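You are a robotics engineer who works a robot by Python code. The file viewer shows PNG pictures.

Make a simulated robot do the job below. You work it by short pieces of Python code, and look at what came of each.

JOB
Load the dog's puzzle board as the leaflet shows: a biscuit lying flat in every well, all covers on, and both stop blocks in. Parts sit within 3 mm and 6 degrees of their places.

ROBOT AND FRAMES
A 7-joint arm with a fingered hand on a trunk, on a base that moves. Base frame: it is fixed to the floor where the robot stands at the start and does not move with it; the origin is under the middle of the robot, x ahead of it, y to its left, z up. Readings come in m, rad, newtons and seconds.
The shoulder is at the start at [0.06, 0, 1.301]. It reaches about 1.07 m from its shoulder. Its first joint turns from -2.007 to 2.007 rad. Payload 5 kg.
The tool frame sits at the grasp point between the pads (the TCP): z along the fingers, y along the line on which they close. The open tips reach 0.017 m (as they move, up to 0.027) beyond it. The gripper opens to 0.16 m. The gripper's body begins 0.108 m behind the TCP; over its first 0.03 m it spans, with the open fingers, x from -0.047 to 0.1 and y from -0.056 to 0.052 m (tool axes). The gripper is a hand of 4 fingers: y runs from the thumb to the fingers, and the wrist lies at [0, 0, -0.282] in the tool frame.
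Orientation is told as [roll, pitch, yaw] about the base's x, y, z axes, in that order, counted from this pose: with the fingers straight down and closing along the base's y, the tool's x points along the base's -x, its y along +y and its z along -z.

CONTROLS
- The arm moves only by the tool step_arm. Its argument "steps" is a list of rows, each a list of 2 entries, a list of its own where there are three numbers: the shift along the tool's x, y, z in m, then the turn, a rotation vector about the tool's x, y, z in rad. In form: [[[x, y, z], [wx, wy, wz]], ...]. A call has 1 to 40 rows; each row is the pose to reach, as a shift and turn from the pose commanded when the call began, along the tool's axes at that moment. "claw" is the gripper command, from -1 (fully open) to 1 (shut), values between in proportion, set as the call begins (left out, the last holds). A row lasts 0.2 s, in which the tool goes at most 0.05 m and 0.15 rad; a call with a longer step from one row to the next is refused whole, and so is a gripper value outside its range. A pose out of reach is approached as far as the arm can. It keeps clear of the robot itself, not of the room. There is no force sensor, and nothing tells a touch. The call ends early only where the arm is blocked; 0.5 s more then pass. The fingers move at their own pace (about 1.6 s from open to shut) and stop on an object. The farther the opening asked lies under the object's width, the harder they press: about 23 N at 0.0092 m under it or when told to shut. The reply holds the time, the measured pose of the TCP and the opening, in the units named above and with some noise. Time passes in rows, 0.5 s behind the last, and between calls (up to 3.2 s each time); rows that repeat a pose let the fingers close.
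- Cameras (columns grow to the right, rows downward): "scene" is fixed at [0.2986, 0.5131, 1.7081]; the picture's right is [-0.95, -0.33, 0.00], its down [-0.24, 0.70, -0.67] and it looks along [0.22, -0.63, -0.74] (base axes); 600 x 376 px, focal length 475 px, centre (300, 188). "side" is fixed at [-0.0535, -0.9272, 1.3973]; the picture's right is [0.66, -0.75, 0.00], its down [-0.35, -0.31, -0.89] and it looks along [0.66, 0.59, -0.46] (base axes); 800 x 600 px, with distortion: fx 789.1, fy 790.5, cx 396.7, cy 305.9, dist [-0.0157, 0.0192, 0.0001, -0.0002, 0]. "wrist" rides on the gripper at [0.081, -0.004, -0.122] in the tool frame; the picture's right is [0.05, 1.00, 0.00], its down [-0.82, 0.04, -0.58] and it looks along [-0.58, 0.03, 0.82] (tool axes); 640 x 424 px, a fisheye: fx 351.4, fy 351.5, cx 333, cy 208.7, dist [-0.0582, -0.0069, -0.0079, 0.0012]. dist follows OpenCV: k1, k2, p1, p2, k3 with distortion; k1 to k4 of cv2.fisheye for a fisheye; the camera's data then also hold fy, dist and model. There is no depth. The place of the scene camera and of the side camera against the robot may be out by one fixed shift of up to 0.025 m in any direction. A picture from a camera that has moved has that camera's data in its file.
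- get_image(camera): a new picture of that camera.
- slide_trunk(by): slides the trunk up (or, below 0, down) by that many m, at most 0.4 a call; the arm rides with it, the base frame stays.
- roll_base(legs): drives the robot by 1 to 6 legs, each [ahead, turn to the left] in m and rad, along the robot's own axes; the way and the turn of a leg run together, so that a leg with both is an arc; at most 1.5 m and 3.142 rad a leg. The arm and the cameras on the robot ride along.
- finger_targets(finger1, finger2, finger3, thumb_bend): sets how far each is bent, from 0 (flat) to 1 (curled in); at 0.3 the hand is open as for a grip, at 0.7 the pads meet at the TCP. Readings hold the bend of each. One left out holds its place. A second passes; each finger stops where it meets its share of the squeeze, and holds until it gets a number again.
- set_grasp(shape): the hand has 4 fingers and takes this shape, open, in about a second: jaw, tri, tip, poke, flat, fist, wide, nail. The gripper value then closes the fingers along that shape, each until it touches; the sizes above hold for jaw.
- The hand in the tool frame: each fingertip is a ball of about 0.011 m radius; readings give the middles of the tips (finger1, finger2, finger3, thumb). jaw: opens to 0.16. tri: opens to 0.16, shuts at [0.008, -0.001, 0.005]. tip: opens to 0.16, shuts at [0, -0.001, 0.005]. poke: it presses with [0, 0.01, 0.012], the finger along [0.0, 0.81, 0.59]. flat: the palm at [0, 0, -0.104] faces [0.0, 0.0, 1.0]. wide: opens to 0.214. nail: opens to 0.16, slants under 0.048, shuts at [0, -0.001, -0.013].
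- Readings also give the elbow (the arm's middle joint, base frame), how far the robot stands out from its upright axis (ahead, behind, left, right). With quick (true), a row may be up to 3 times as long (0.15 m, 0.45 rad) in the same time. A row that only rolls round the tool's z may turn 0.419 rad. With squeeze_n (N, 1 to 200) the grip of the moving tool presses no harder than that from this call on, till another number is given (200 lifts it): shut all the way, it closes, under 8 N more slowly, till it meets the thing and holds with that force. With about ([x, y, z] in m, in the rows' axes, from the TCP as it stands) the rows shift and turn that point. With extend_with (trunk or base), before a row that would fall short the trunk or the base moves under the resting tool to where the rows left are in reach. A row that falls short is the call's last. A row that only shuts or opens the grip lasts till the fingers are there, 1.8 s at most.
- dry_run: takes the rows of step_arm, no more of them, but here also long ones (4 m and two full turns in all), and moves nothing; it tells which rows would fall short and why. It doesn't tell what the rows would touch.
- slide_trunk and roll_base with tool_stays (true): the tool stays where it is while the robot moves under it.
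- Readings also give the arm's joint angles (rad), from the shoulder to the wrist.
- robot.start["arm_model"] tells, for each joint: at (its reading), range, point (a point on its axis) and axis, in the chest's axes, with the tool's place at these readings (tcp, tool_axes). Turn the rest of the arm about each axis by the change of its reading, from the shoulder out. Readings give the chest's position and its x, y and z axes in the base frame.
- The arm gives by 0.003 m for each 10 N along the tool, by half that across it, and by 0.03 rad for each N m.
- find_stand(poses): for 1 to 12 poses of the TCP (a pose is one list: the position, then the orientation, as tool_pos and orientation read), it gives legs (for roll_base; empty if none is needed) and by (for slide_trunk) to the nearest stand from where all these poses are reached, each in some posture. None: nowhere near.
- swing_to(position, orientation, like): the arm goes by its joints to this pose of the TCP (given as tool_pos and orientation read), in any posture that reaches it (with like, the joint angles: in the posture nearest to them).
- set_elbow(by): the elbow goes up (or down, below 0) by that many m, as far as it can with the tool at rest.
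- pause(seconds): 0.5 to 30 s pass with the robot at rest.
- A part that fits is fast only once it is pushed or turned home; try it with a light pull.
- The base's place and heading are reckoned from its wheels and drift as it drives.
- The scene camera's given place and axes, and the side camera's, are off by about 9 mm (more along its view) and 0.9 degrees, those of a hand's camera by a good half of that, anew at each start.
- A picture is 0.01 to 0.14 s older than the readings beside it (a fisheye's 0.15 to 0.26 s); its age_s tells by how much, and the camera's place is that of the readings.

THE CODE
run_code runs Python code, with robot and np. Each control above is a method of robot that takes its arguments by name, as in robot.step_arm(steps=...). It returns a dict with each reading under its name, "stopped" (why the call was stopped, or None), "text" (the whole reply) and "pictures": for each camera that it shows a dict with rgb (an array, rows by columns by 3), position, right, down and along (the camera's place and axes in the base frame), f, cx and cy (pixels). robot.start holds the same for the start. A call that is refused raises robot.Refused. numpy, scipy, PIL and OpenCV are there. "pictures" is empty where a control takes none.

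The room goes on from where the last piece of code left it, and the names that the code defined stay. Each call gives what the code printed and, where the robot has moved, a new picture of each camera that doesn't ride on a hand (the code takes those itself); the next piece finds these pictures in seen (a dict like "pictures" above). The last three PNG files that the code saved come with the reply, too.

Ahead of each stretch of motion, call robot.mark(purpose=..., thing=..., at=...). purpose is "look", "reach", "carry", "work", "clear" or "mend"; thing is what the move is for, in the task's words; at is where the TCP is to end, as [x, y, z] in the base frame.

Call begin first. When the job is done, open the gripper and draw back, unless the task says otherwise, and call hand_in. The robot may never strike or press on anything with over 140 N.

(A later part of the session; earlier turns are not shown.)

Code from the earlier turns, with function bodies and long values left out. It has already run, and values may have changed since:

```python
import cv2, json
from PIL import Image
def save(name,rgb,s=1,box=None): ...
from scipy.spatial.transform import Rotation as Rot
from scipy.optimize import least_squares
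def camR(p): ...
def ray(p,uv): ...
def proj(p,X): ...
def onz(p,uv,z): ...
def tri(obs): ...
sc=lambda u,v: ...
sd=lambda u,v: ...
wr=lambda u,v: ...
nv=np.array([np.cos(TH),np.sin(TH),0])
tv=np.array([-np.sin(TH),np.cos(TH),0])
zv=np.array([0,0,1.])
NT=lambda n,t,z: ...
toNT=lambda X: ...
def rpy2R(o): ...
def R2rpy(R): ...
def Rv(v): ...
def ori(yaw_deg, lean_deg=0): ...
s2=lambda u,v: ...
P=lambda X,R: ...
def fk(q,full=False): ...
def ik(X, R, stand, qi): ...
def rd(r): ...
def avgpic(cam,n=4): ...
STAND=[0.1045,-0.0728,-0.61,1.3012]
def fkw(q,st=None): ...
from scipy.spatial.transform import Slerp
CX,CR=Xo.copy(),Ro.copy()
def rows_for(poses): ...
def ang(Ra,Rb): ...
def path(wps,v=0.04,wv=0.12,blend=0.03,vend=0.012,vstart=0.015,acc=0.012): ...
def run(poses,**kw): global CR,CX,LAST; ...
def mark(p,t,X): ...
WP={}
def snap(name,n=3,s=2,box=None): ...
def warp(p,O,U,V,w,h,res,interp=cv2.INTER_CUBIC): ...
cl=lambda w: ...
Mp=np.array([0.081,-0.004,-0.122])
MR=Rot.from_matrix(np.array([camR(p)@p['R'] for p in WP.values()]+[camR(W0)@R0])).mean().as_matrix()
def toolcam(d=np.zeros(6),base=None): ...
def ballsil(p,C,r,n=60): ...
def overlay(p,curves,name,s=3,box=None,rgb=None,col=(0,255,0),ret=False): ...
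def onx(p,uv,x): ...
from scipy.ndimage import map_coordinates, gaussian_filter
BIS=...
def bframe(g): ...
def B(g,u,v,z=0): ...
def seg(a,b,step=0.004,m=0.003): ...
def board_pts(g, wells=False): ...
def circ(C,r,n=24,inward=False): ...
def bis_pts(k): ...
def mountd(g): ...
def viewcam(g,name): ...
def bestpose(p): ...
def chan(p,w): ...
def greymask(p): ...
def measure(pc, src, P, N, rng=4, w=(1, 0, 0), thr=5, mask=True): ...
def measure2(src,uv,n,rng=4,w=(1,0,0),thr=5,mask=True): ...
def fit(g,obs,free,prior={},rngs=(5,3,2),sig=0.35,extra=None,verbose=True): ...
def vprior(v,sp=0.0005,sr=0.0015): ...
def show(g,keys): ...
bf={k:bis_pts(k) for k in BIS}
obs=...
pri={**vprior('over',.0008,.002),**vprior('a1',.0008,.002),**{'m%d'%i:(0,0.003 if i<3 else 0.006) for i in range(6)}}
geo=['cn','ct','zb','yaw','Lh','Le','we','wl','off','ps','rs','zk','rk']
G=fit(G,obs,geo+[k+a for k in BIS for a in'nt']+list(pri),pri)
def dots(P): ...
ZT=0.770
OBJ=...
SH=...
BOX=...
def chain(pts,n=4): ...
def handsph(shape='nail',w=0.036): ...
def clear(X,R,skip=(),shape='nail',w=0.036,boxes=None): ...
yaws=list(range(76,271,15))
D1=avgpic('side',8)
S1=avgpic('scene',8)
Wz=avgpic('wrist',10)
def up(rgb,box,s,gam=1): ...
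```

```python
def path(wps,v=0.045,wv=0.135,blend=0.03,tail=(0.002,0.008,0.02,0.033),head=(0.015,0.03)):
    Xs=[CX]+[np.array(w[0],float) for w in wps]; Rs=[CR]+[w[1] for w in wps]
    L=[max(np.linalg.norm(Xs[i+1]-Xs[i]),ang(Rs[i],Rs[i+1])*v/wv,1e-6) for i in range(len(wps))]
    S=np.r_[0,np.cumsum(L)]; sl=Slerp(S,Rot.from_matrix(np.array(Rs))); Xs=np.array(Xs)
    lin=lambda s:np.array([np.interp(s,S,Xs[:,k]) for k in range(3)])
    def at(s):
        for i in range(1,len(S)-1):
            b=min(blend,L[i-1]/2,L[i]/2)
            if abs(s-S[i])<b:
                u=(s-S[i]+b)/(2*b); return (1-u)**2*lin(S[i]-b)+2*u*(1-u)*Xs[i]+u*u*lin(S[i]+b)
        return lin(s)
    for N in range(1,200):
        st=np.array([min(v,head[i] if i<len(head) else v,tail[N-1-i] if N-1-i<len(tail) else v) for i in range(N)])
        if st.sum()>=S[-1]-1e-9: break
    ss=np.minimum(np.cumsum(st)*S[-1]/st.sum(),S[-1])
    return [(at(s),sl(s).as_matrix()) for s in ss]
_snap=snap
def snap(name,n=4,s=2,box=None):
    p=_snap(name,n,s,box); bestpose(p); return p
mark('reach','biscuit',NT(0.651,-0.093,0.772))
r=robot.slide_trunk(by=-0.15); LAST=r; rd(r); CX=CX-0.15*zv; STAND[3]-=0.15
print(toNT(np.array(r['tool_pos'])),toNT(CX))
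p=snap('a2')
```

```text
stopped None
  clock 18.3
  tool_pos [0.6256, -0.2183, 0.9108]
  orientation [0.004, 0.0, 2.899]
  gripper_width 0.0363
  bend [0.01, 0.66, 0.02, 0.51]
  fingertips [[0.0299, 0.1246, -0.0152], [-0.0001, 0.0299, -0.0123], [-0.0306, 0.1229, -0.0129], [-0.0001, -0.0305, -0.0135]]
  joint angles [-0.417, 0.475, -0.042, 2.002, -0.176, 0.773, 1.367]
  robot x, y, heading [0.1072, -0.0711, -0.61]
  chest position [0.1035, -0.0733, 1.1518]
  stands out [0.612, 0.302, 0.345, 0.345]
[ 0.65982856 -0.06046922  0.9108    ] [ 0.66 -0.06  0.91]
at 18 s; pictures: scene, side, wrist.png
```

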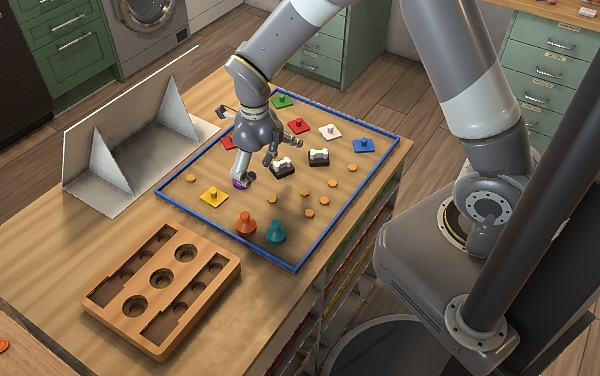

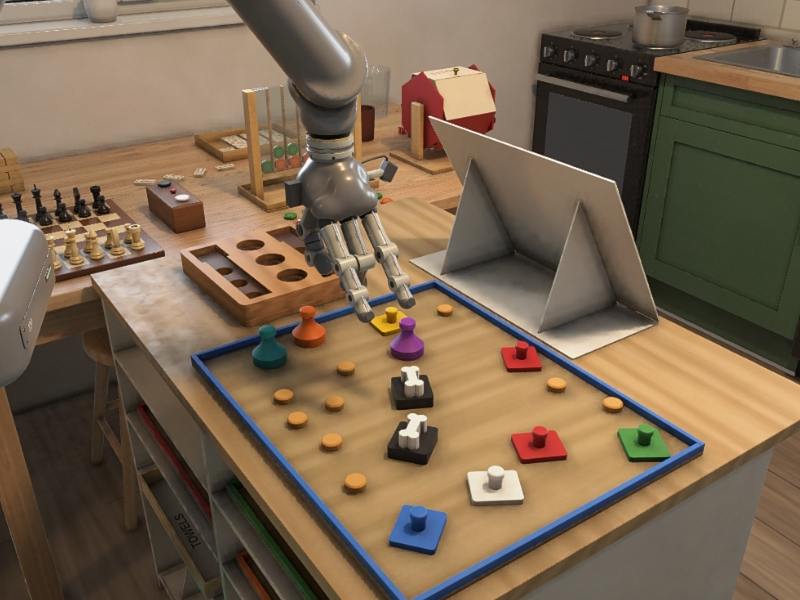

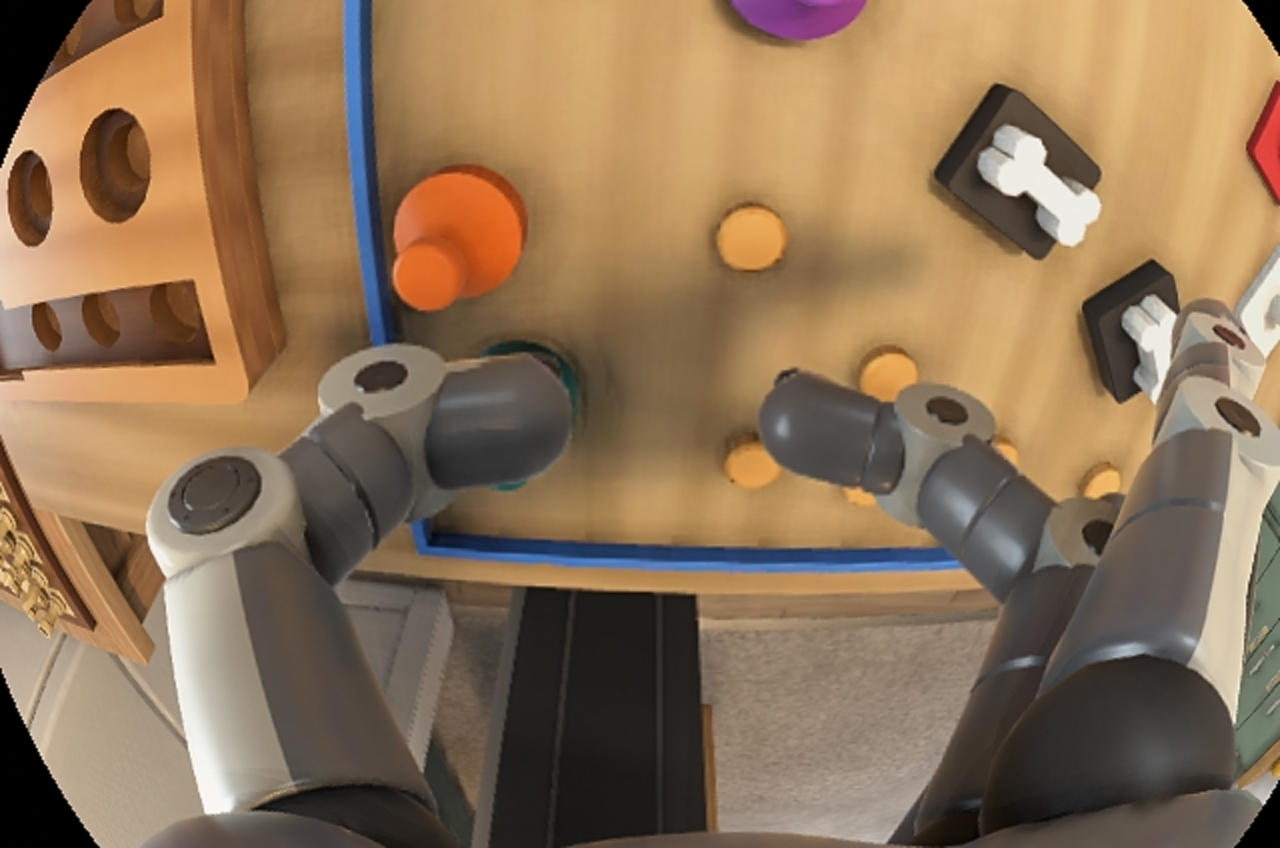

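```python
# fingertip silhouette points (pad side arcs), measured by the strongest colour edge
def tip_edges(name,i,r,a0,a1,d=np.zeros(6),shift=(0,-5)):
    src=WP[name]; pc=toolcam(d); C=src['tips'][i]; uv=proj(pc,ballsil(pc,C,r,90))[:-1]+shift; c=uv.mean(0); n=uv-c; n/=np.linalg.norm(n,axis=1)[:,None]
    a=(np.degrees(np.arctan2(n[:,1],n[:,0]))-a0)%360; s=a<=(a1-a0)%360
    q,n,ok=measure2(src,uv[s],n[s],5,(-1,0,1),6,False); return q[ok]
TE=[('a2',1,0.011,tip_edges('a2',1,0.011,100,215)),('a1',3,0.012,tip_edges('a1',3,0.012,-35,5)),('a2',3,0.012,tip_edges('a2',3,0.012,25,80)),
    ('over',0,0.011,tip_edges('over',0,0.011,170,270)),('over',1,0.011,tip_edges('over',1,0.011,170,250)),('over',2,0.011,tip_edges('over',2,0.011,170,250)),('over',3,0.012,tip_edges('over',3,0.012,-80,10))]
def tipres(h,split=False):
    pc=toolcam(mountd(h)); out=[]
    for nm,i,r_,q in TE:
        d=ray(pc,q); v=WP[nm]['tips'][i]-pc['position']; e=np.linalg.norm(np.cross(d,v),axis=1)-r_
        out.append(e if split else e/0.0006*np.sqrt(2/len(e)))
    return out if split else np.concatenate(out)
print([(len(e),(e.mean()*1000).round(2),(e.std()*1000).round(2)) for e in tipres(G,True)])
obs+=[dict(v='a2',f=board_pts,n='board'),dict(v='a2',f=bf['b4'],n='b4',w=(1,0.3,-0.8))]
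pri.update(vprior('a2'))
G=fit(G,obs,geo+[k+a for k in BIS for a in'nt']+list(pri),pri,rngs=(8,4,2),extra=tipres)
show(G,geo); show(G,list(pri)); show(G,[k+a for k in BIS for a in'nt'])
print([(len(e),(e.mean()*1000).round(2),(e.std()*1000).round(2)) for e in tipres(G,True)])
pc=toolcam(mountd(G)); ims=[]
for k in ('over','a2'):
    im=overlay(pc,[ballsil(pc,t,r_) for t,r_ in zip(WP[k]['tips'],(.011,.011,.011,.012))],None,3,(90,100,640,270),rgb=WP[k]['rgb'],ret=True)
    for nm,i,r_,q in TE:
        if nm==k:
            for u in q: cv2.circle(im,tuple(((u-(90,100)+.5)*3).astype(int)),1,(255,0,0),-1)
    ims.append(im)
Image.fromarray(np.vstack(ims)).save('c1.png')
overlay(viewcam(G,'a2'),dots(board_pts(G)[0])+sum([dots(bf[k](G)[0]) for k in BIS],[]),'c2.png',3,(0,0,560,260))
```

```text
[(29, np.float64(-1.17), np.float64(2.28)), (6, np.float64(0.73), np.float64(1.31)), (14, np.float64(-1.88), np.float64(0.53)), (26, np.float64(1.48), np.float64(1.37)), (19, np.float64(1.35), np.float64(1.38)), (16, np.float64(0.96), np.float64(1.02)), (20, np.float64(3.12), np.float64(1.63))]
over/board:239,0.21 a1/board:306,0.13 over/b1:24,0.26 over/b2:24,0.21 over/b3:22,0.25 over/b4:24,0.29 over/b5:24,0.31 over/b6:24,0.23 over/b7:24,0.15 over/b8:24,0.22 over/b9:24,0.14 a1/b4:24,0.24 a1/b5:24,0.20 a1/b6:24,0.16 a1/b7:24,0.11 a1/b8:24,0.13 a1/b9:24,0.21 a2/board:177,0.11 a2/b4:24,0.32
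cn=700.4(1.2) ct=245.9(1.5) zb=820.4(1.6) yaw=22.0(3.2) Lh=117.0(0.6) Le=59.3(0.8) we=25.7(0.2) wl=19.8(0.1) off=76.0(0.3) ps=78.4(0.4) rs=25.7(0.1) zk=792.6(3.0) rk=12.3(0.1)
over_0=-0.8(0.6) over_1=0.2(0.6) over_2=-0.1(0.7) over_3=0.9(1.6) over_4=1.0(1.6) over_5=0.2(1.2) a1_0=0.7(0.5) a1_1=-0.7(0.5) a1_2=0.6(0.5) a1_3=-1.1(1.4) a1_4=-1.3(1.6) a1_5=0.6(1.3) m0=-3.1(0.5) m1=-0.4(0.4) m2=-1.6(0.6) m3=-1.0(2.1) m4=6.3(2.2) m5=-1.0(3.0) a2_0=0.0(0.4) a2_1=0.2(0.4) a2_2=-0.2(0.5) a2_3=-0.8(1.3) a2_4=-0.1(1.4) a2_5=-0.5(1.2)
b1n=872.6(1.0) b1t=-32.6(0.9) b2n=866.7(1.2) b2t=-292.4(2.0) b3n=894.5(1.5) b3t=-368.3(2.6) b4n=650.7(1.3) b4t=-92.1(0.7) b5n=593.9(1.7) b5t=-157.9(1.1) b6n=545.6(2.0) b6t=-105.4(0.9) b7n=536.1(2.1) b7t=-162.4(1.2) b8n=549.8(2.0) b8t=-226.9(1.6) b9n=534.5(2.3) b9t=-308.0(2.2)
[(29, np.float64(0.27), np.float64(0.64)), (6, np.float64(-0.53), np.float64(0.71)), (14, np.float64(0.54), np.float64(0.41)), (26, np.float64(-0.13), np.float64(0.2)), (19, np.float64(0.19), np.float64(0.24)), (16, np.float64(-0.59), np.float64(0.22)), (20, np.float64(0.6), np.float64(0.53))]
at 18 s; pictures: c1.png, c2.png
```

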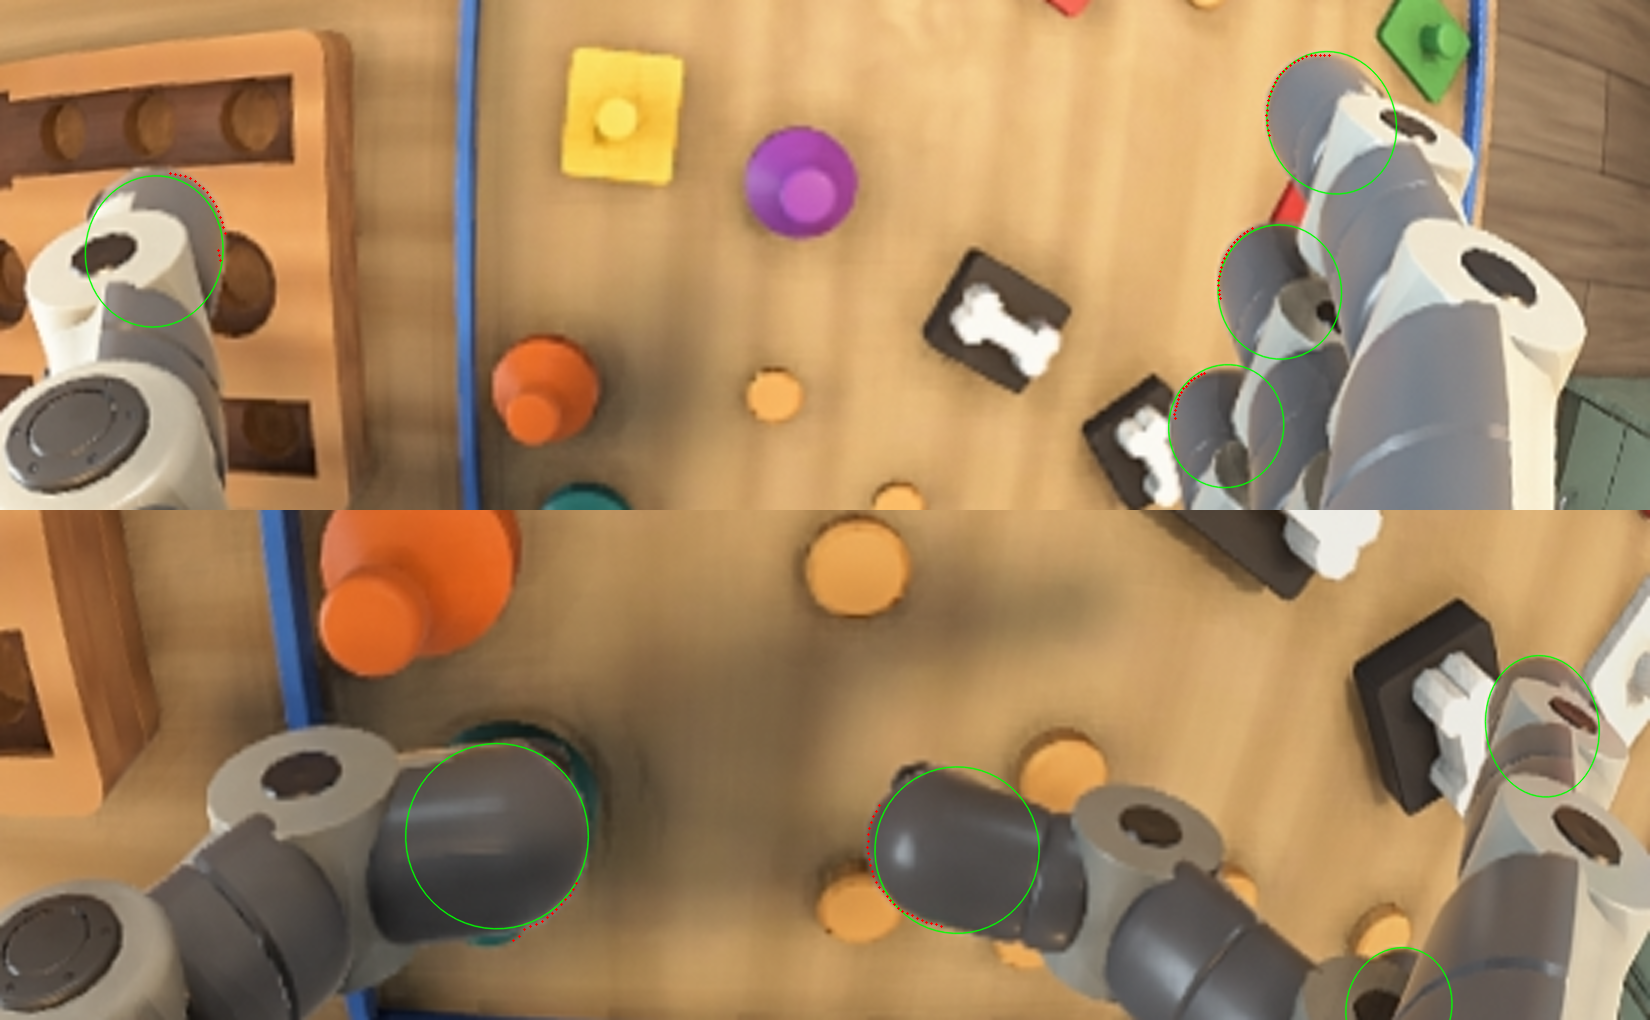

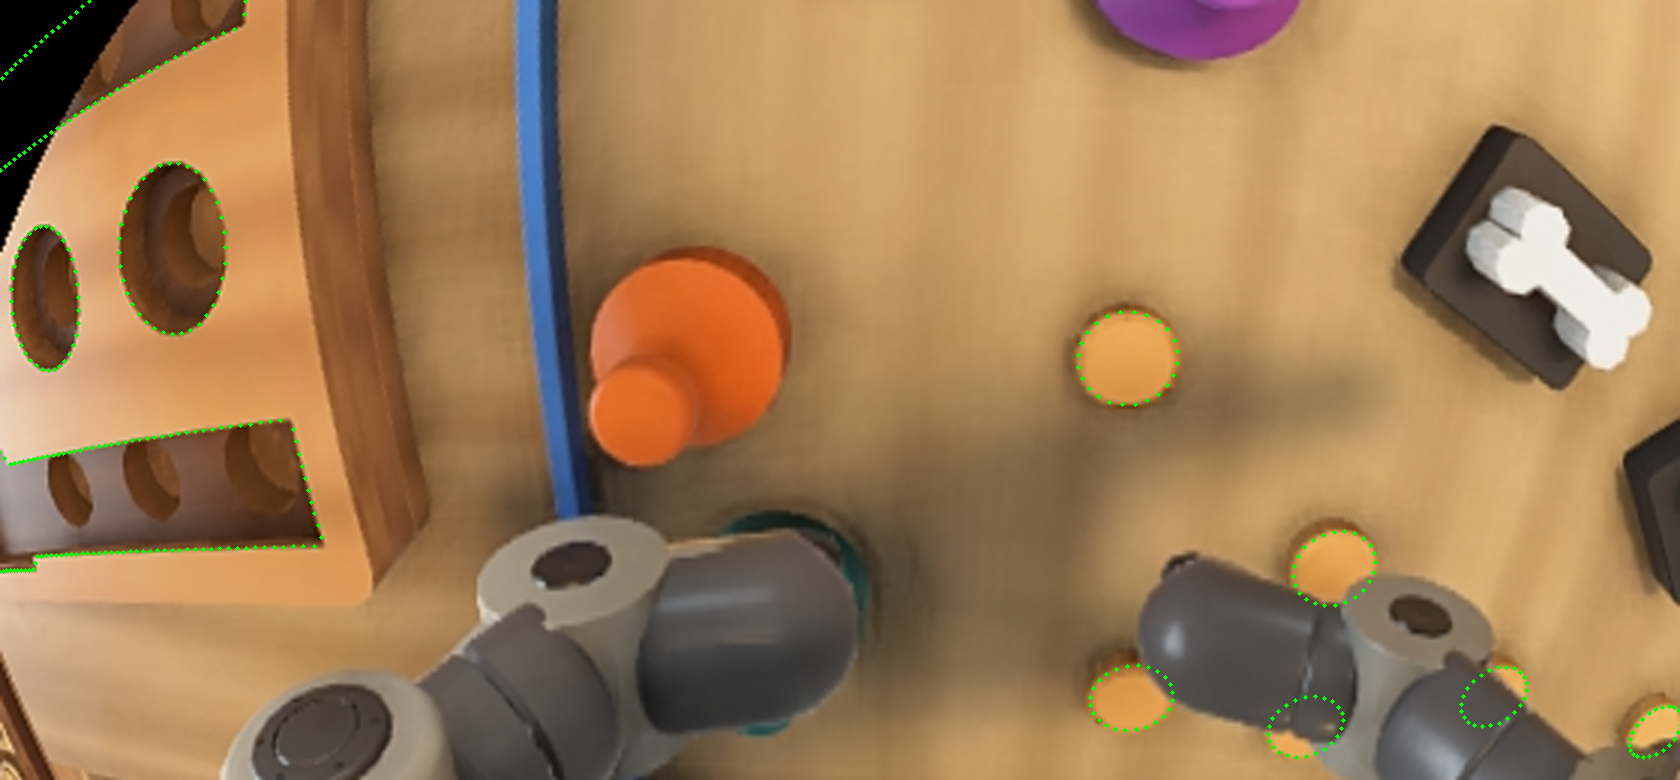

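```python
Xh=NT(G['b4n'],G['b4t'],0.828); mark('reach','biscuit',Xh-0.045*zv)
run(path([(Xh,ori(136))])); p=snap('a3'); print(LAST['fingertips'])
obs+=[dict(v='a3',f=bf['b4'],n='b4',w=(1,0.3,-0.8))]; pri.update(vprior('a3'))
overlay(viewcam(G,'a3'),dots(board_pts(G)[0])+sum([dots(bf[k](G)[0]) for k in BIS],[]),'c2.png',2.5)
```

```text
t 20.3 at [ 0.6498 -0.0902  0.8276] err mm [-0.8  1.9 -0.4] mrad [ 1.  6. -2.] w 0.0363 q [-0.442, 0.641, -0.148, 2.028, 0.04, 0.569, 1.745] chest 1.1518
[[0.0299, 0.1246, -0.0152], [-0.0001, 0.0299, -0.0123], [-0.0306, 0.1229, -0.0129], [-0.0001, -0.0305, -0.0135]]
at 20 s; pictures: scene, side, wrist.png, c2.png
```

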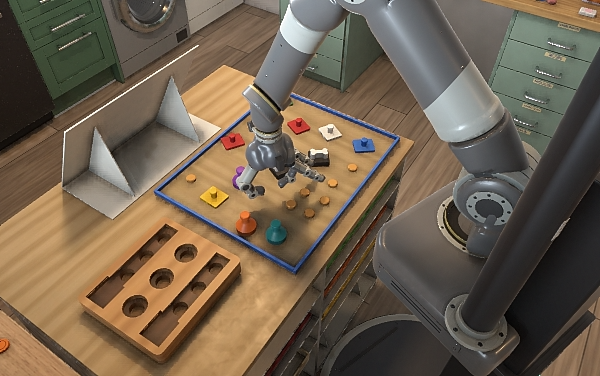

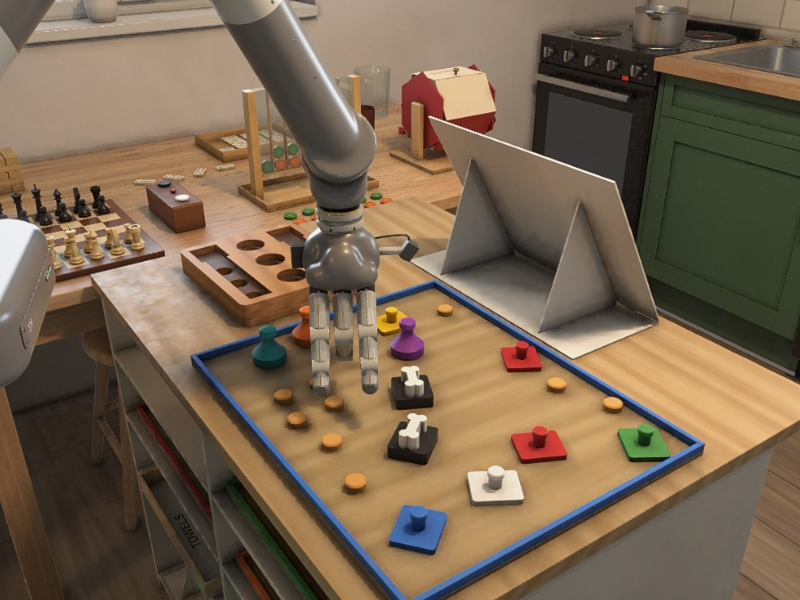

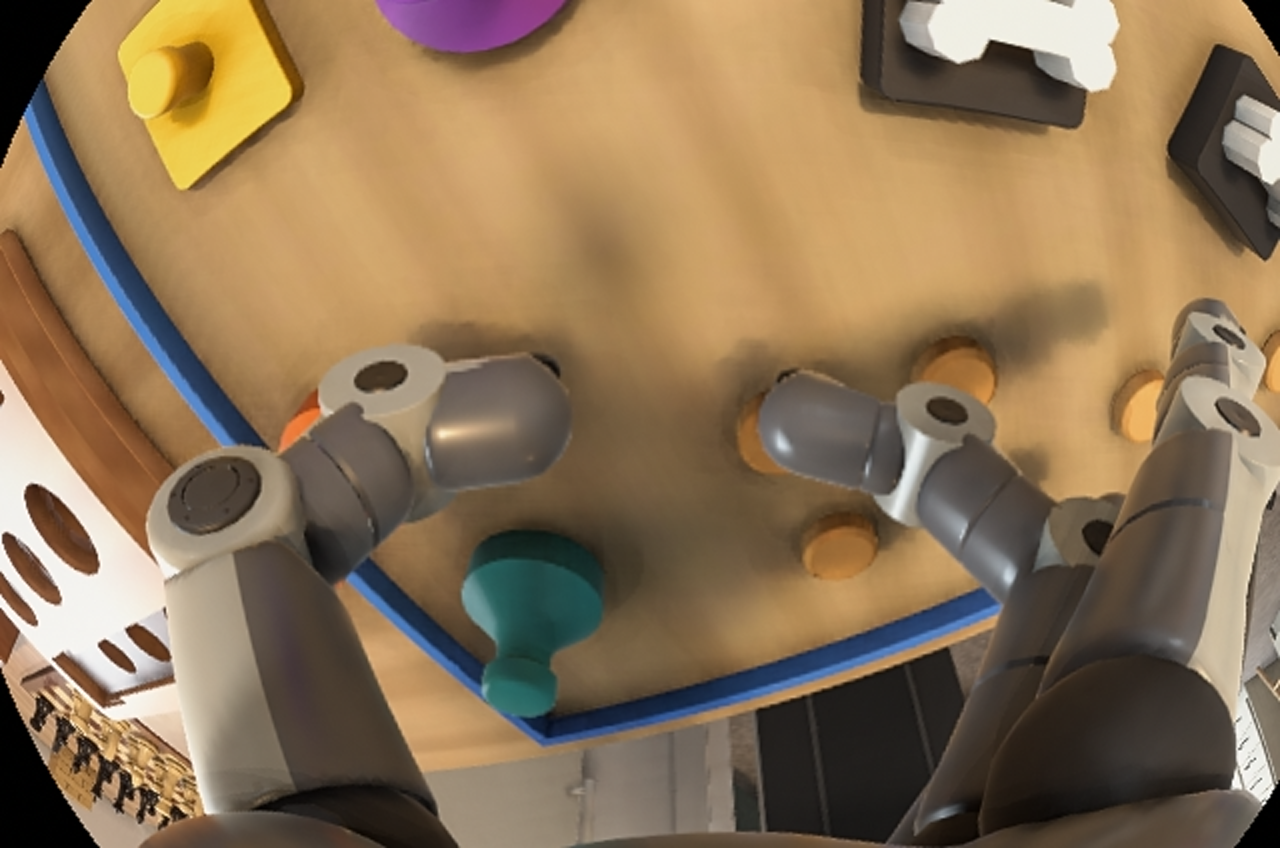

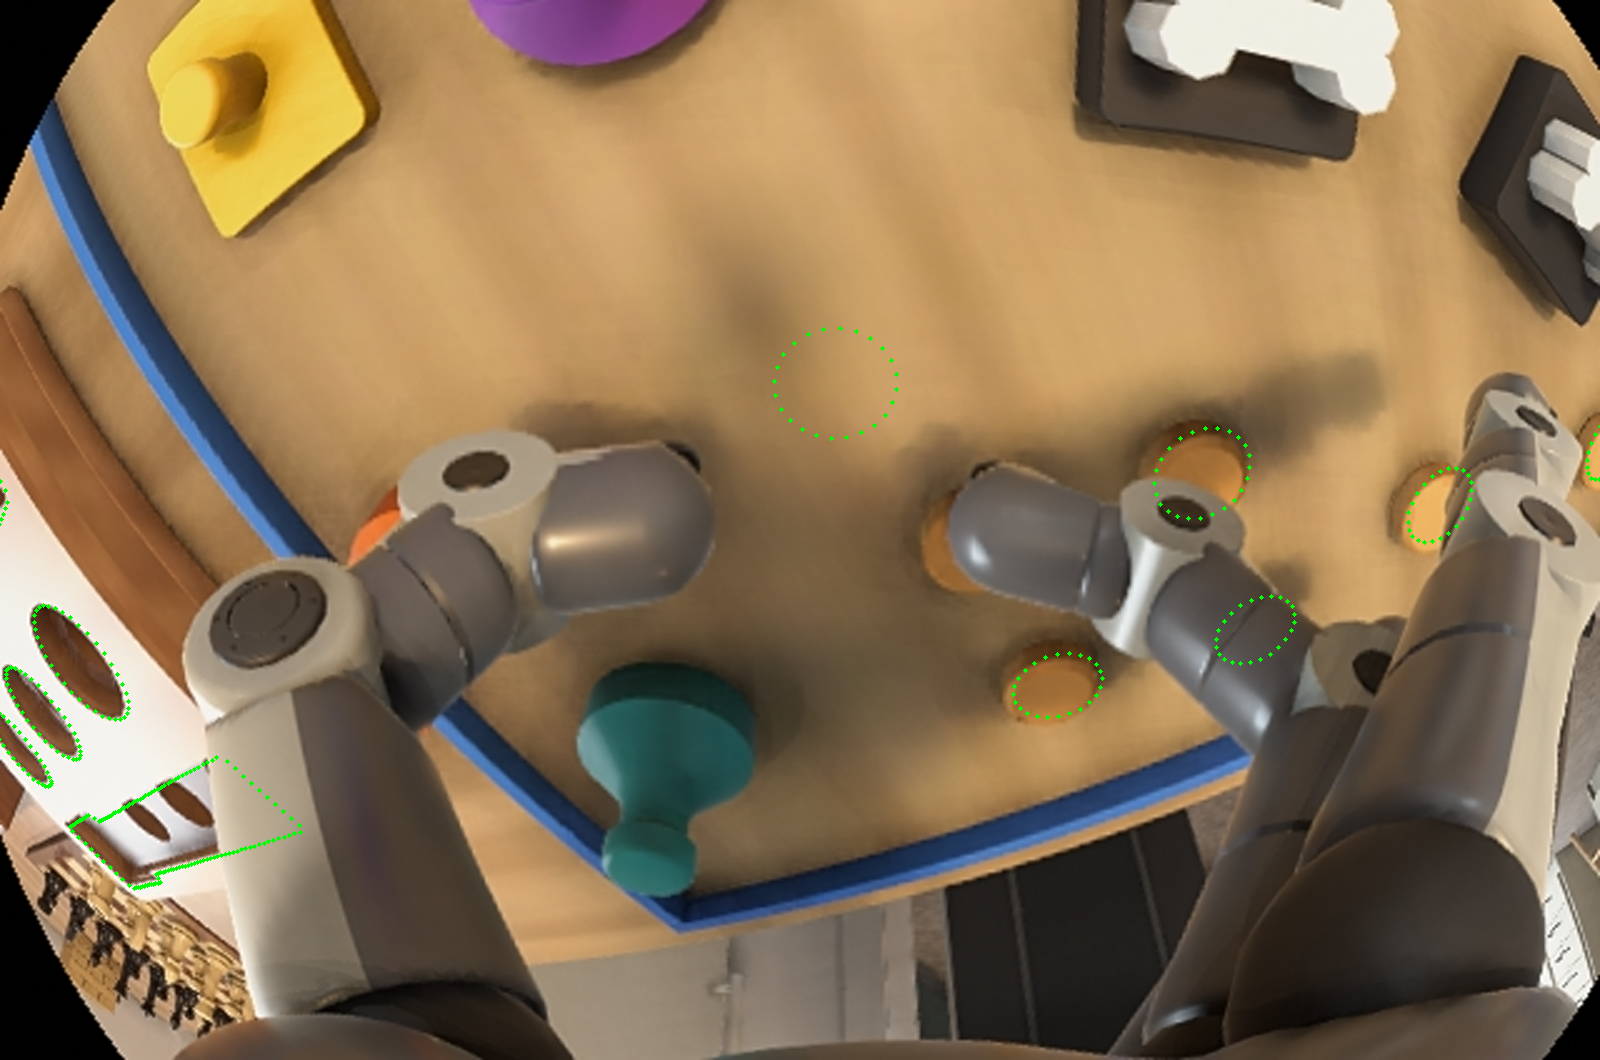

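```python
D2=avgpic('side',4); S2=avgpic('scene',4)
Image.fromarray(np.hstack([up(D1['rgb'],(240,300,440,470),4),up(D2['rgb'],(240,300,440,470),4)])).save('c1.png')
Image.fromarray(np.hstack([up(S1['rgb'],(220,140,350,255),6),up(S2['rgb'],(220,140,350,255),6)])).save('c2.png')
q=avgpic('wrist',3); save('wrist.png',q['rgb'],2); print(LAST['text'])
```

```text
clock: 20.3
tool_pos: [0.6087, -0.2447, 0.8276]
orientation: [0.004, -0.005, 2.372]
gripper_width: 0.0363
shape: nail
bend: [0.01, 0.66, 0.02, 0.51]
fingertips: [[0.0299, 0.1246, -0.0152], [-0.0001, 0.0299, -0.0123], [-0.0306, 0.1229, -0.0129], [-0.0001, -0.0305, -0.0135]]
joint angles: [-0.442, 0.641, -0.148, 2.028, 0.04, 0.569, 1.745]
elbow: [0.411, -0.158, 1.4386]
joints allow a turn about the tool's z of: [2.443, -5.585]
trunk travel left (down, up): [-0.76, 0.23]
robot x, y, heading: [0.1072, -0.0711, -0.61]
stands out: [0.621, 0.302, 0.345, 0.345]
chest position: [0.1034, -0.073, 1.1518]
chest axes: [[0.82, -0.5724, 0.0001], [0.5724, 0.82, -0.0003], [0.0001, 0.0003, 1.0]]
at 20 s; pictures: c1.png, c2.png, wrist.png
```

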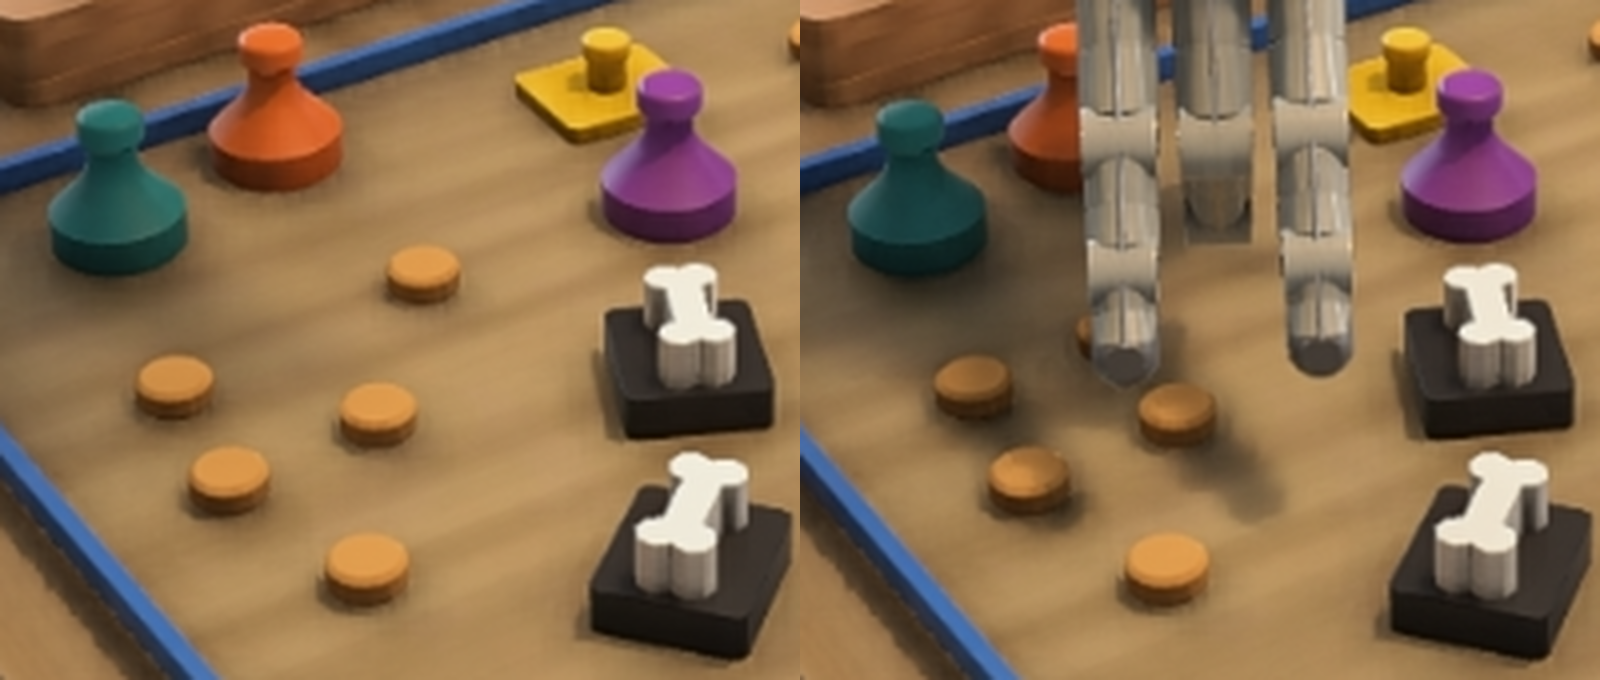

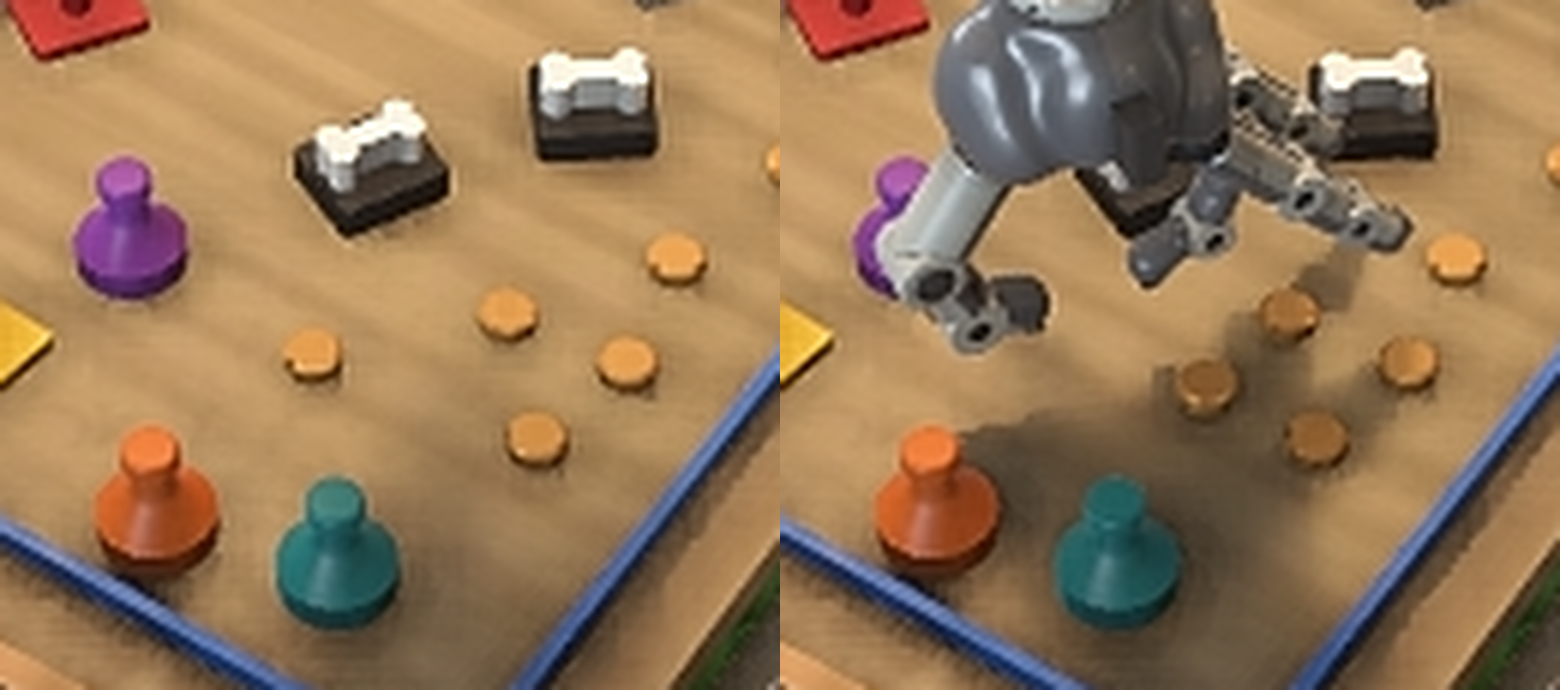

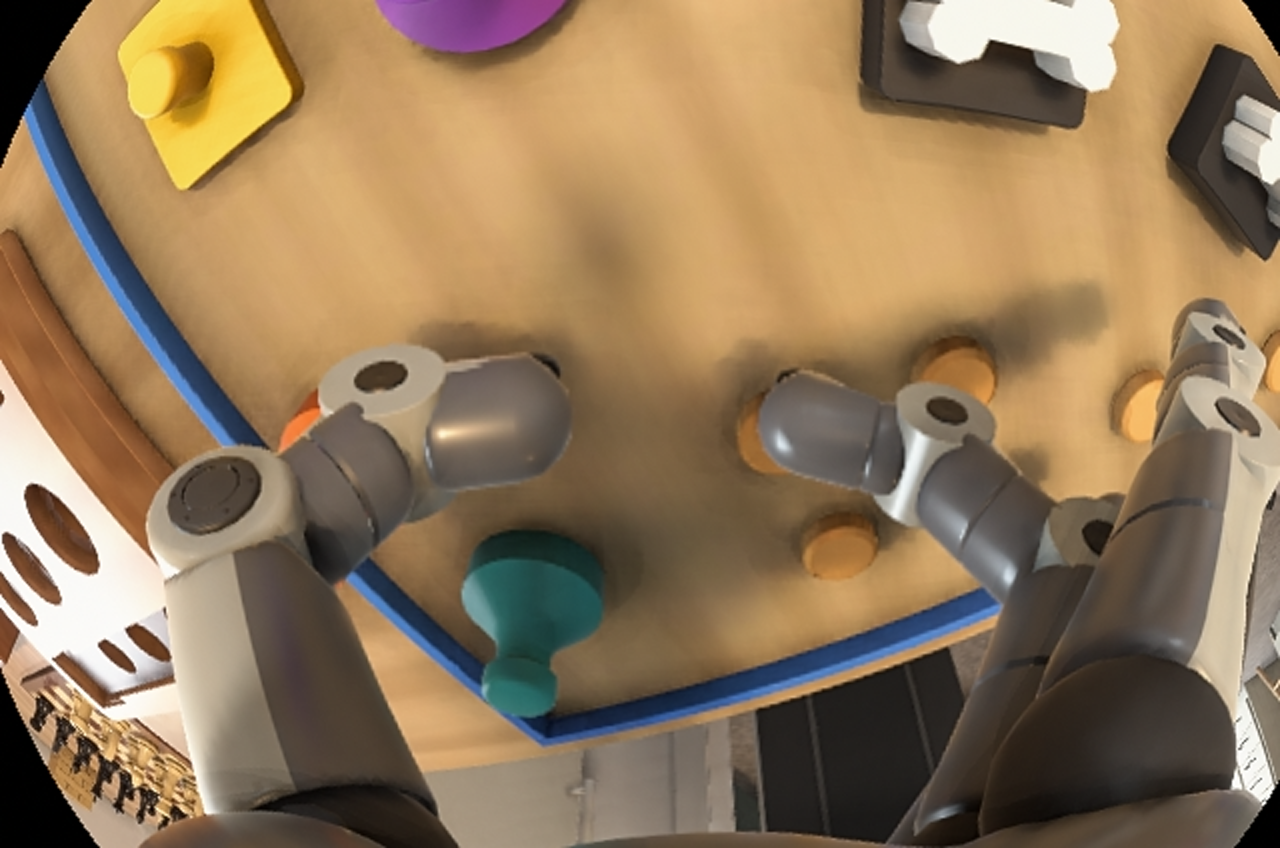

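```python
def measure_obs(g,o,rng):
    pc=viewcam(g,o['v']); src=WP[o['v']]
    if 'sil' in o:
        P=o['sil'](g); uv=proj(pc,P); th=np.linspace(0,2*np.pi,o.get('k',36),endpoint=False); n=np.c_[np.cos(th),np.sin(th)]; idx=np.argmax(uv@n.T,0)
        q,n,ok=measure2(src,uv[idx],n,rng,o.get('w',(1,-.6,-1)),o.get('thr',4),o.get('mask',True)); N=None
    else:
        P,N=o['f'](g); idx=np.arange(len(P)); q,n,ok=measure(pc,src,P,N,rng,o.get('w',(1,0,0)),o.get('thr',6),o.get('mask',True))
    if 'sel' in o: ok&=o['sel'](g,P[idx],N,pc)
    return idx[ok],q[ok],n[ok]
def fit(g,obs,free,prior={},rngs=(5,3,2),sig=0.35,extra=None,verbose=True):
    g=dict(g)
    for k in free: g.setdefault(k,0.)
    for rng in rngs:
        ms=[measure_obs(g,o,rng) for o in obs]
        def res(x,split=False):
            h=dict(g); h.update(zip(free,x)); out=[]; cams={v:viewcam(h,v) for v in set(o['v'] for o in obs)}; cache={}
            for o,(idx,q,n) in zip(obs,ms):
                f=o.get('sil') or o['f']
                if id(f) not in cache: cache[id(f)]=f(h) if 'sil' in o else f(h)[0]
                e=((proj(cams[o['v']],cache[id(f)][idx])-q)*n).sum(1)/o.get('sig',sig) if len(idx) else np.zeros(0)
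                out.append(e if split else np.sign(e)*np.sqrt(2*np.log1p(e*e/2))*o.get('wt',0.5))
            if split: return out
            out.append(np.array([(h[k]-m)/s for k,(m,s) in prior.items()]))
            if extra: out.append(extra(h))
            return np.concatenate(out)
        s=least_squares(res,[g[k] for k in free],x_scale=1e-3,method='trf',max_nfev=20); g.update(zip(free,s.x))
    C=np.linalg.pinv(s.jac.T@s.jac); g['_sd']=dict(zip(free,np.sqrt(np.diag(C)))); g['_ms']=list(zip([o['v'] for o in obs],ms))
    if verbose: print(' '.join(f"{o['v']}/{o.get('n','')}:{len(e)},{np.median(np.abs(e))*o.get('sig',sig)*1.48:.2f}" for o,e in zip(obs,res(s.x,True)) if len(e)))
    return g
_th=np.linspace(0,2*np.pi,72,endpoint=False); _cs=np.c_[np.cos(_th),np.sin(_th),0*_th]
def biscloud(g): return np.vstack([_cs*r_+z*zv for r_,z in((g['rk']-0.0012,0),(g['rk'],-0.0012),(g['rk'],-g['hk']+0.0012),(g['rk']-0.0012,-g['hk']))])
def bis_sil(k): return lambda g:NT(g[k+'n'],g[k+'t'],g['zk'])+biscloud(g)
G['hk']=0.009; G['rk']=0.013; G['b4xn'],G['b4xt']=toNT(onz(viewcam(G,'a3'),[(389,217)],0.79)[0])[:2]; print(G['b4xn'],G['b4xt'])
bs={k:bis_sil(k) for k in list(BIS)+['b4x']}
vis={'over':list(BIS),'a1':['b4','b5','b6','b7','b8','b9'],'a2':['b4','b5','b6'],'a3':['b4x','b5','b6','b8']}
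obs=[dict(v=v,f=board_pts,n='board') for v in('over','a1','a2')]+[dict(v=v,sil=bs[k],n=k) for v in vis for k in vis[v]]
geo=['cn','ct','zb','yaw','Lh','Le','we','wl','off','ps','rs','zk','rk','hk']; bk=[k+a for k in bs for a in'nt']
G=fit(G,obs,geo+bk+list(pri),pri,rngs=(6,3,2),extra=tipres)
show(G,geo); show(G,list(pri)); show(G,bk)
def showfit(g,v,name,s=3,box=None,curves=[],ret=False):
    im=overlay(viewcam(g,v),curves,None,s,box,ret=True); b=np.array(box[:2]) if box else 0
    for vv,(idx,q,n) in g['_ms']:
        if vv==v:
            for u in q: cv2.circle(im,tuple(((u-b+.5)*s).astype(int)),1,(0,0,255),-1)
    if ret: return im
    Image.fromarray(im).save(name)
showfit(G,'a3','c1.png',5,(330,140,640,310),[bs[k](G)[i*72:i*72+72] for k in vis['a3'] for i in(0,2)])
```

```text
0.5990488069317952 -0.1016696605003681
over/board:239,0.22 a1/board:306,0.14 a2/board:178,0.14 over/b1:34,0.27 over/b2:36,0.47 over/b3:26,0.18 over/b4:36,0.24 over/b5:36,0.26 over/b6:36,0.16 over/b7:36,0.25 over/b8:36,0.34 over/b9:33,0.41 a1/b4:36,0.19 a1/b5:36,0.18 a1/b6:36,0.27 a1/b7:36,0.20 a1/b8:36,0.23 a1/b9:36,0.44 a2/b4:31,0.79 a2/b5:23,0.47 a2/b6:21,0.45 a3/b4x:13,0.26 a3/b5:20,0.21 a3/b6:30,0.34 a3/b8:27,0.62
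cn=701.2(1.1) ct=246.4(1.4) zb=822.6(1.5) yaw=20.0(3.1) Lh=117.0(0.6) Le=59.2(0.8) we=25.7(0.2) wl=19.8(0.1) off=75.9(0.3) ps=78.5(0.4) rs=25.7(0.1) zk=792.7(1.1) rk=13.8(0.1) hk=8.3(0.3)
over_0=-0.9(0.6) over_1=0.2(0.6) over_2=-0.7(0.7) over_3=0.5(1.6) over_4=0.8(1.6) over_5=-1.2(1.1) a1_0=0.5(0.5) a1_1=-0.3(0.5) a1_2=0.3(0.5) a1_3=-0.4(1.4) a1_4=-1.4(1.6) a1_5=-0.3(1.1) m0=-2.4(0.5) m1=0.1(0.4) m2=-2.0(0.5) m3=2.0(1.9) m4=4.8(1.9) m5=1.2(2.9) a2_0=-0.1(0.4) a2_1=1.2(0.4) a2_2=0.1(0.4) a2_3=-0.3(1.3) a2_4=0.1(1.3) a2_5=-0.8(1.1) a3_0=0.2(0.4) a3_1=-1.1(0.4) a3_2=0.0(0.4) a3_3=-0.1(1.4) a3_4=0.0(1.5) a3_5=1.4(1.4)
b1n=872.6(0.8) b1t=-31.4(0.8) b2n=865.9(1.0) b2t=-292.1(1.1) b3n=892.9(1.2) b3t=-368.0(1.4) b4n=649.5(0.7) b4t=-90.6(0.5) b5n=592.2(0.8) b5t=-156.8(0.6) b6n=544.1(1.0) b6t=-103.9(0.6) b7n=534.2(1.0) b7t=-161.2(0.7) b8n=547.6(1.0) b8t=-226.0(0.8) b9n=532.3(1.2) b9t=-307.6(1.0) b4xn=598.8(0.8) b4xt=-103.7(0.6)
at 20 s; pictures: c1.png
```

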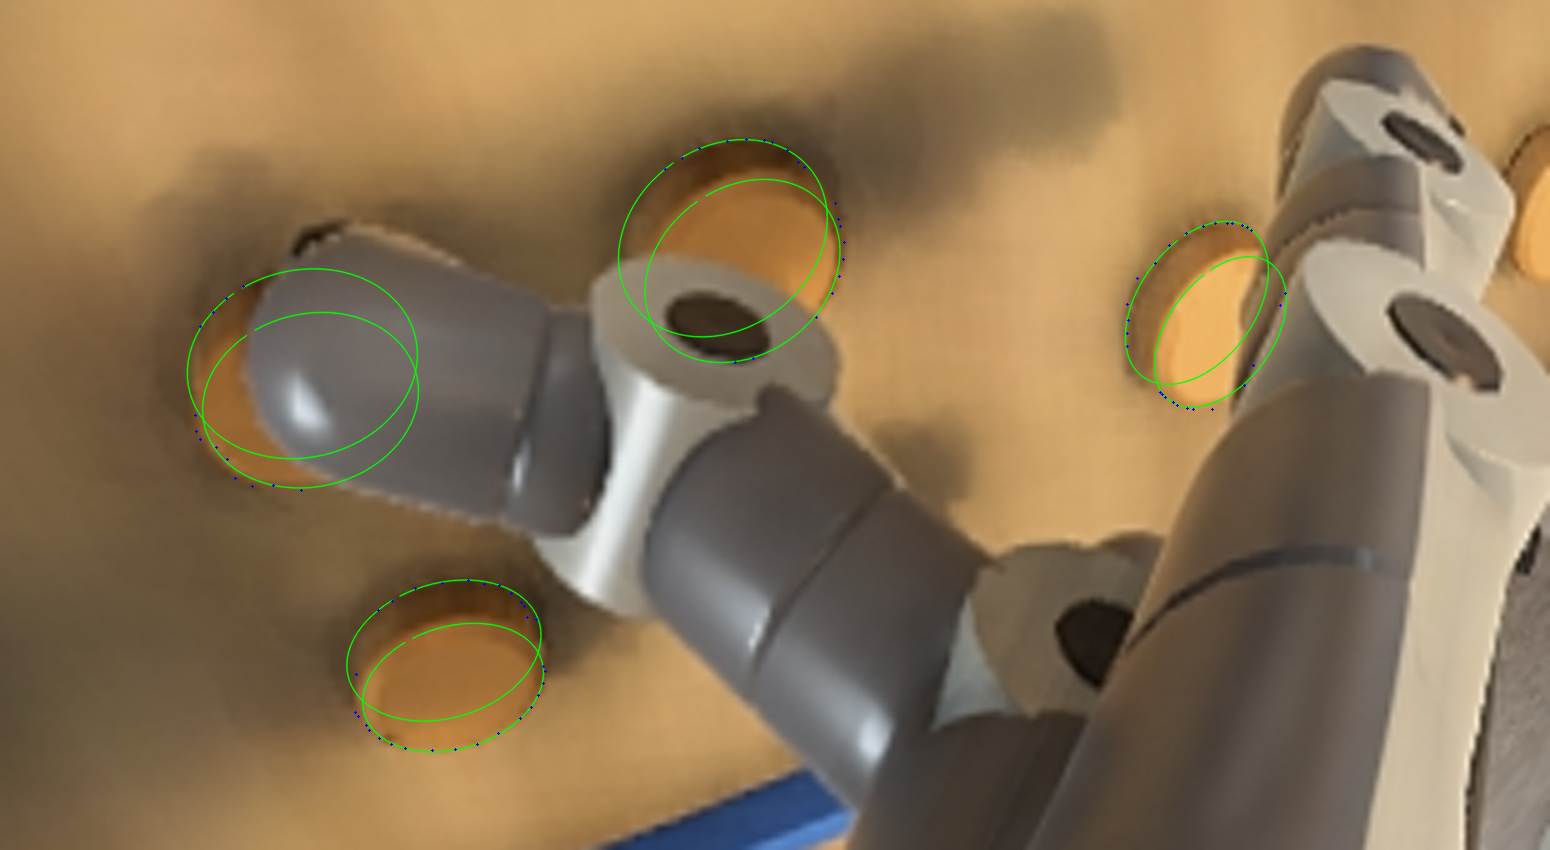

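```python
ZT=0.784
co,ca=viewcam(G,'over'),viewcam(G,'a1')
def old2uv(name,x,y): return proj(WP[name],NT(0.98-y*0.0006,0.45-x*0.0006,0.778))
for k,(nm,x,y,h) in dict(yellow=('over',776,336,.004),red2=('over',1108,173,.004),green=('over',1508,192,.004),red1=('a1',1388,377,.004),white=('a1',1434,537,.004),blue=('a1',1440,724,.004),blk1=('a1',1086,487,.008),blk2=('a1',1240,595,.008),purple=('over',917,382,.008),orange=('a1',717,557,.008),teal=('a1',750,686,.008)).items():
    X=toNT(onz(viewcam(G,nm),old2uv(nm,x,y),ZT+h)[0]); OBJ[k]=(X[0],X[1],OBJ[k][2]); print(k,X.round(3))
G['b4n'],G['b4t']=G['b4n'],G['b4t']
for k in BIS: OBJ[k]=(G[k+'n'],G[k+'t'],'b')
OBJ['b4']=(G['b4xn'],G['b4xt'],'b')
for x,y in((648,96),(661,110),(1400,97),(1400,111),(645,856),(659,836),(1570,200),(457,55),(1160,55),(597,35),(1022,35)): print((x,y),toNT(onz(co,old2uv('over',x,y),ZT+0.012)[0]).round(3),toNT(onz(co,old2uv('over',x,y),ZT)[0]).round(3))
for x,y in((1570,500),(1583,500)): print(toNT(onz(ca,old2uv('a1',x,y),ZT+0.012)[0]).round(3))
```

```text
yellow [ 0.779 -0.015  0.788]
red2 [ 0.875 -0.211  0.788]
green [ 0.863 -0.445  0.788]
red1 [ 0.754 -0.375  0.788]
white [ 0.661 -0.402  0.788]
blue [ 0.551 -0.404  0.788]
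blk1 [ 0.69  -0.197  0.792]
blk2 [ 0.628 -0.286  0.792]
purple [ 0.752 -0.098  0.792]
orange [0.65  0.018 0.792]
teal [ 0.575 -0.001  0.792]
(648, 96) [0.918 0.058 0.796] [0.921 0.061 0.784]
(661, 110) [0.91  0.05  0.796] [0.913 0.053 0.784]
(1400, 97) [ 0.917 -0.377  0.796] [ 0.92  -0.385  0.784]
(1400, 111) [ 0.909 -0.377  0.796] [ 0.912 -0.385  0.784]
(645, 856) [0.48  0.06  0.796] [0.471 0.063 0.784]
(659, 836) [0.491 0.052 0.796] [0.483 0.054 0.784]
(1570, 200) [ 0.857 -0.474  0.796] [ 0.859 -0.485  0.784]
(457, 55) [0.942 0.169 0.796] [0.946 0.174 0.784]
(1160, 55) [ 0.942 -0.238  0.796] [ 0.945 -0.243  0.784]
(597, 35) [0.954 0.087 0.796] [0.958 0.091 0.784]
(1022, 35) [ 0.953 -0.159  0.796] [ 0.957 -0.161  0.784]
[ 0.683 -0.473  0.796]
[ 0.683 -0.48   0.796]
at 20 s; pictures: none, as the robot has not moved
```

```python
BOX=[(0.910,0.918,-0.486,0.059,0.014),(0.480,0.488,-0.486,0.059,0.014),(0.48,0.918,0.051,0.059,0.014),(0.48,0.918,-0.486,-0.478,0.014),(0.585,0.818,0.112,0.382,0.039),(0.945,1.15,-0.245,0.175,0.003),(0.955,1.1,0.085,0.095,0.2),(0.955,1.1,-0.165,-0.155,0.2)]
print('   ',' '.join('%5d'%y for y in yaws))
for k in BIS:
    print(k,' ',' '.join('%5.0f'%(clear(NT(OBJ[k][0],OBJ[k][1],ZT+0.020),ori(y),[k],'tip')[0]*1000) for y in yaws))
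print(clear(CX,CR,[],'tip',0.16),clear(CX,CR,[],'tip',0.1))
mark('reach','biscuit',NT(OBJ['b4'][0],OBJ['b4'][1],ZT+0.02))
r=robot.set_grasp(shape='tip'); LAST=r; rd(r); p=snap('a4')
```

```text
76    91   106   121   136   151   166   181   196   211   226   241   256
b1      -5   -12    -2   -12     6    17     8    12     7     4    -1    -4    -5
b2       2    -0    -2    -5     3     4     4     4     9    10     6     3     2
b3      -7    -9   -11   -11   -10    -3     5    -3   -10   -11   -11    -8    -7
b4       1     3     7     7     4     0     0    -3   -12    -7   -12    -3     1
b5       4     5     9     7     4     0   -12    -6   -12   -12   -12   -12   -12
b6       1     3     8     7     7     4     5     9    14     5     8     3     1
b7       4     5     8    10     7     4     5    -2    -3    -5    -2     4    -3
b8      17    18    19     7    15     7    13    10    -9   -12   -11   -11   -12
b9       2     3     6    11     9     9     3     9     4    11     6    -4   -12
(np.float64(0.01859030458862676), 'b5') (np.float64(0.02204608998071116), 'b5')
  stopped None
  clock 21.2
  tool_pos [0.6086, -0.2449, 0.8275]
  orientation [0.004, -0.005, 2.374]
  gripper_width 0.1596
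  bend [0.01, 0.3, 0.02, 0.31]
  fingertips [[0.0299, 0.1246, -0.0152], [-0.0004, 0.0901, 0.008], [-0.0306, 0.1229, -0.0129], [-0.0006, -0.0904, 0.0053]]
  joint angles [-0.442, 0.639, -0.148, 2.028, 0.04, 0.569, 1.745]
  robot x, y, heading [0.1072, -0.0711, -0.61]
  chest position [0.1034, -0.0732, 1.1518]
  stands out [0.621, 0.302, 0.345, 0.345]
at 21 s; pictures: scene, side, wrist.png
```

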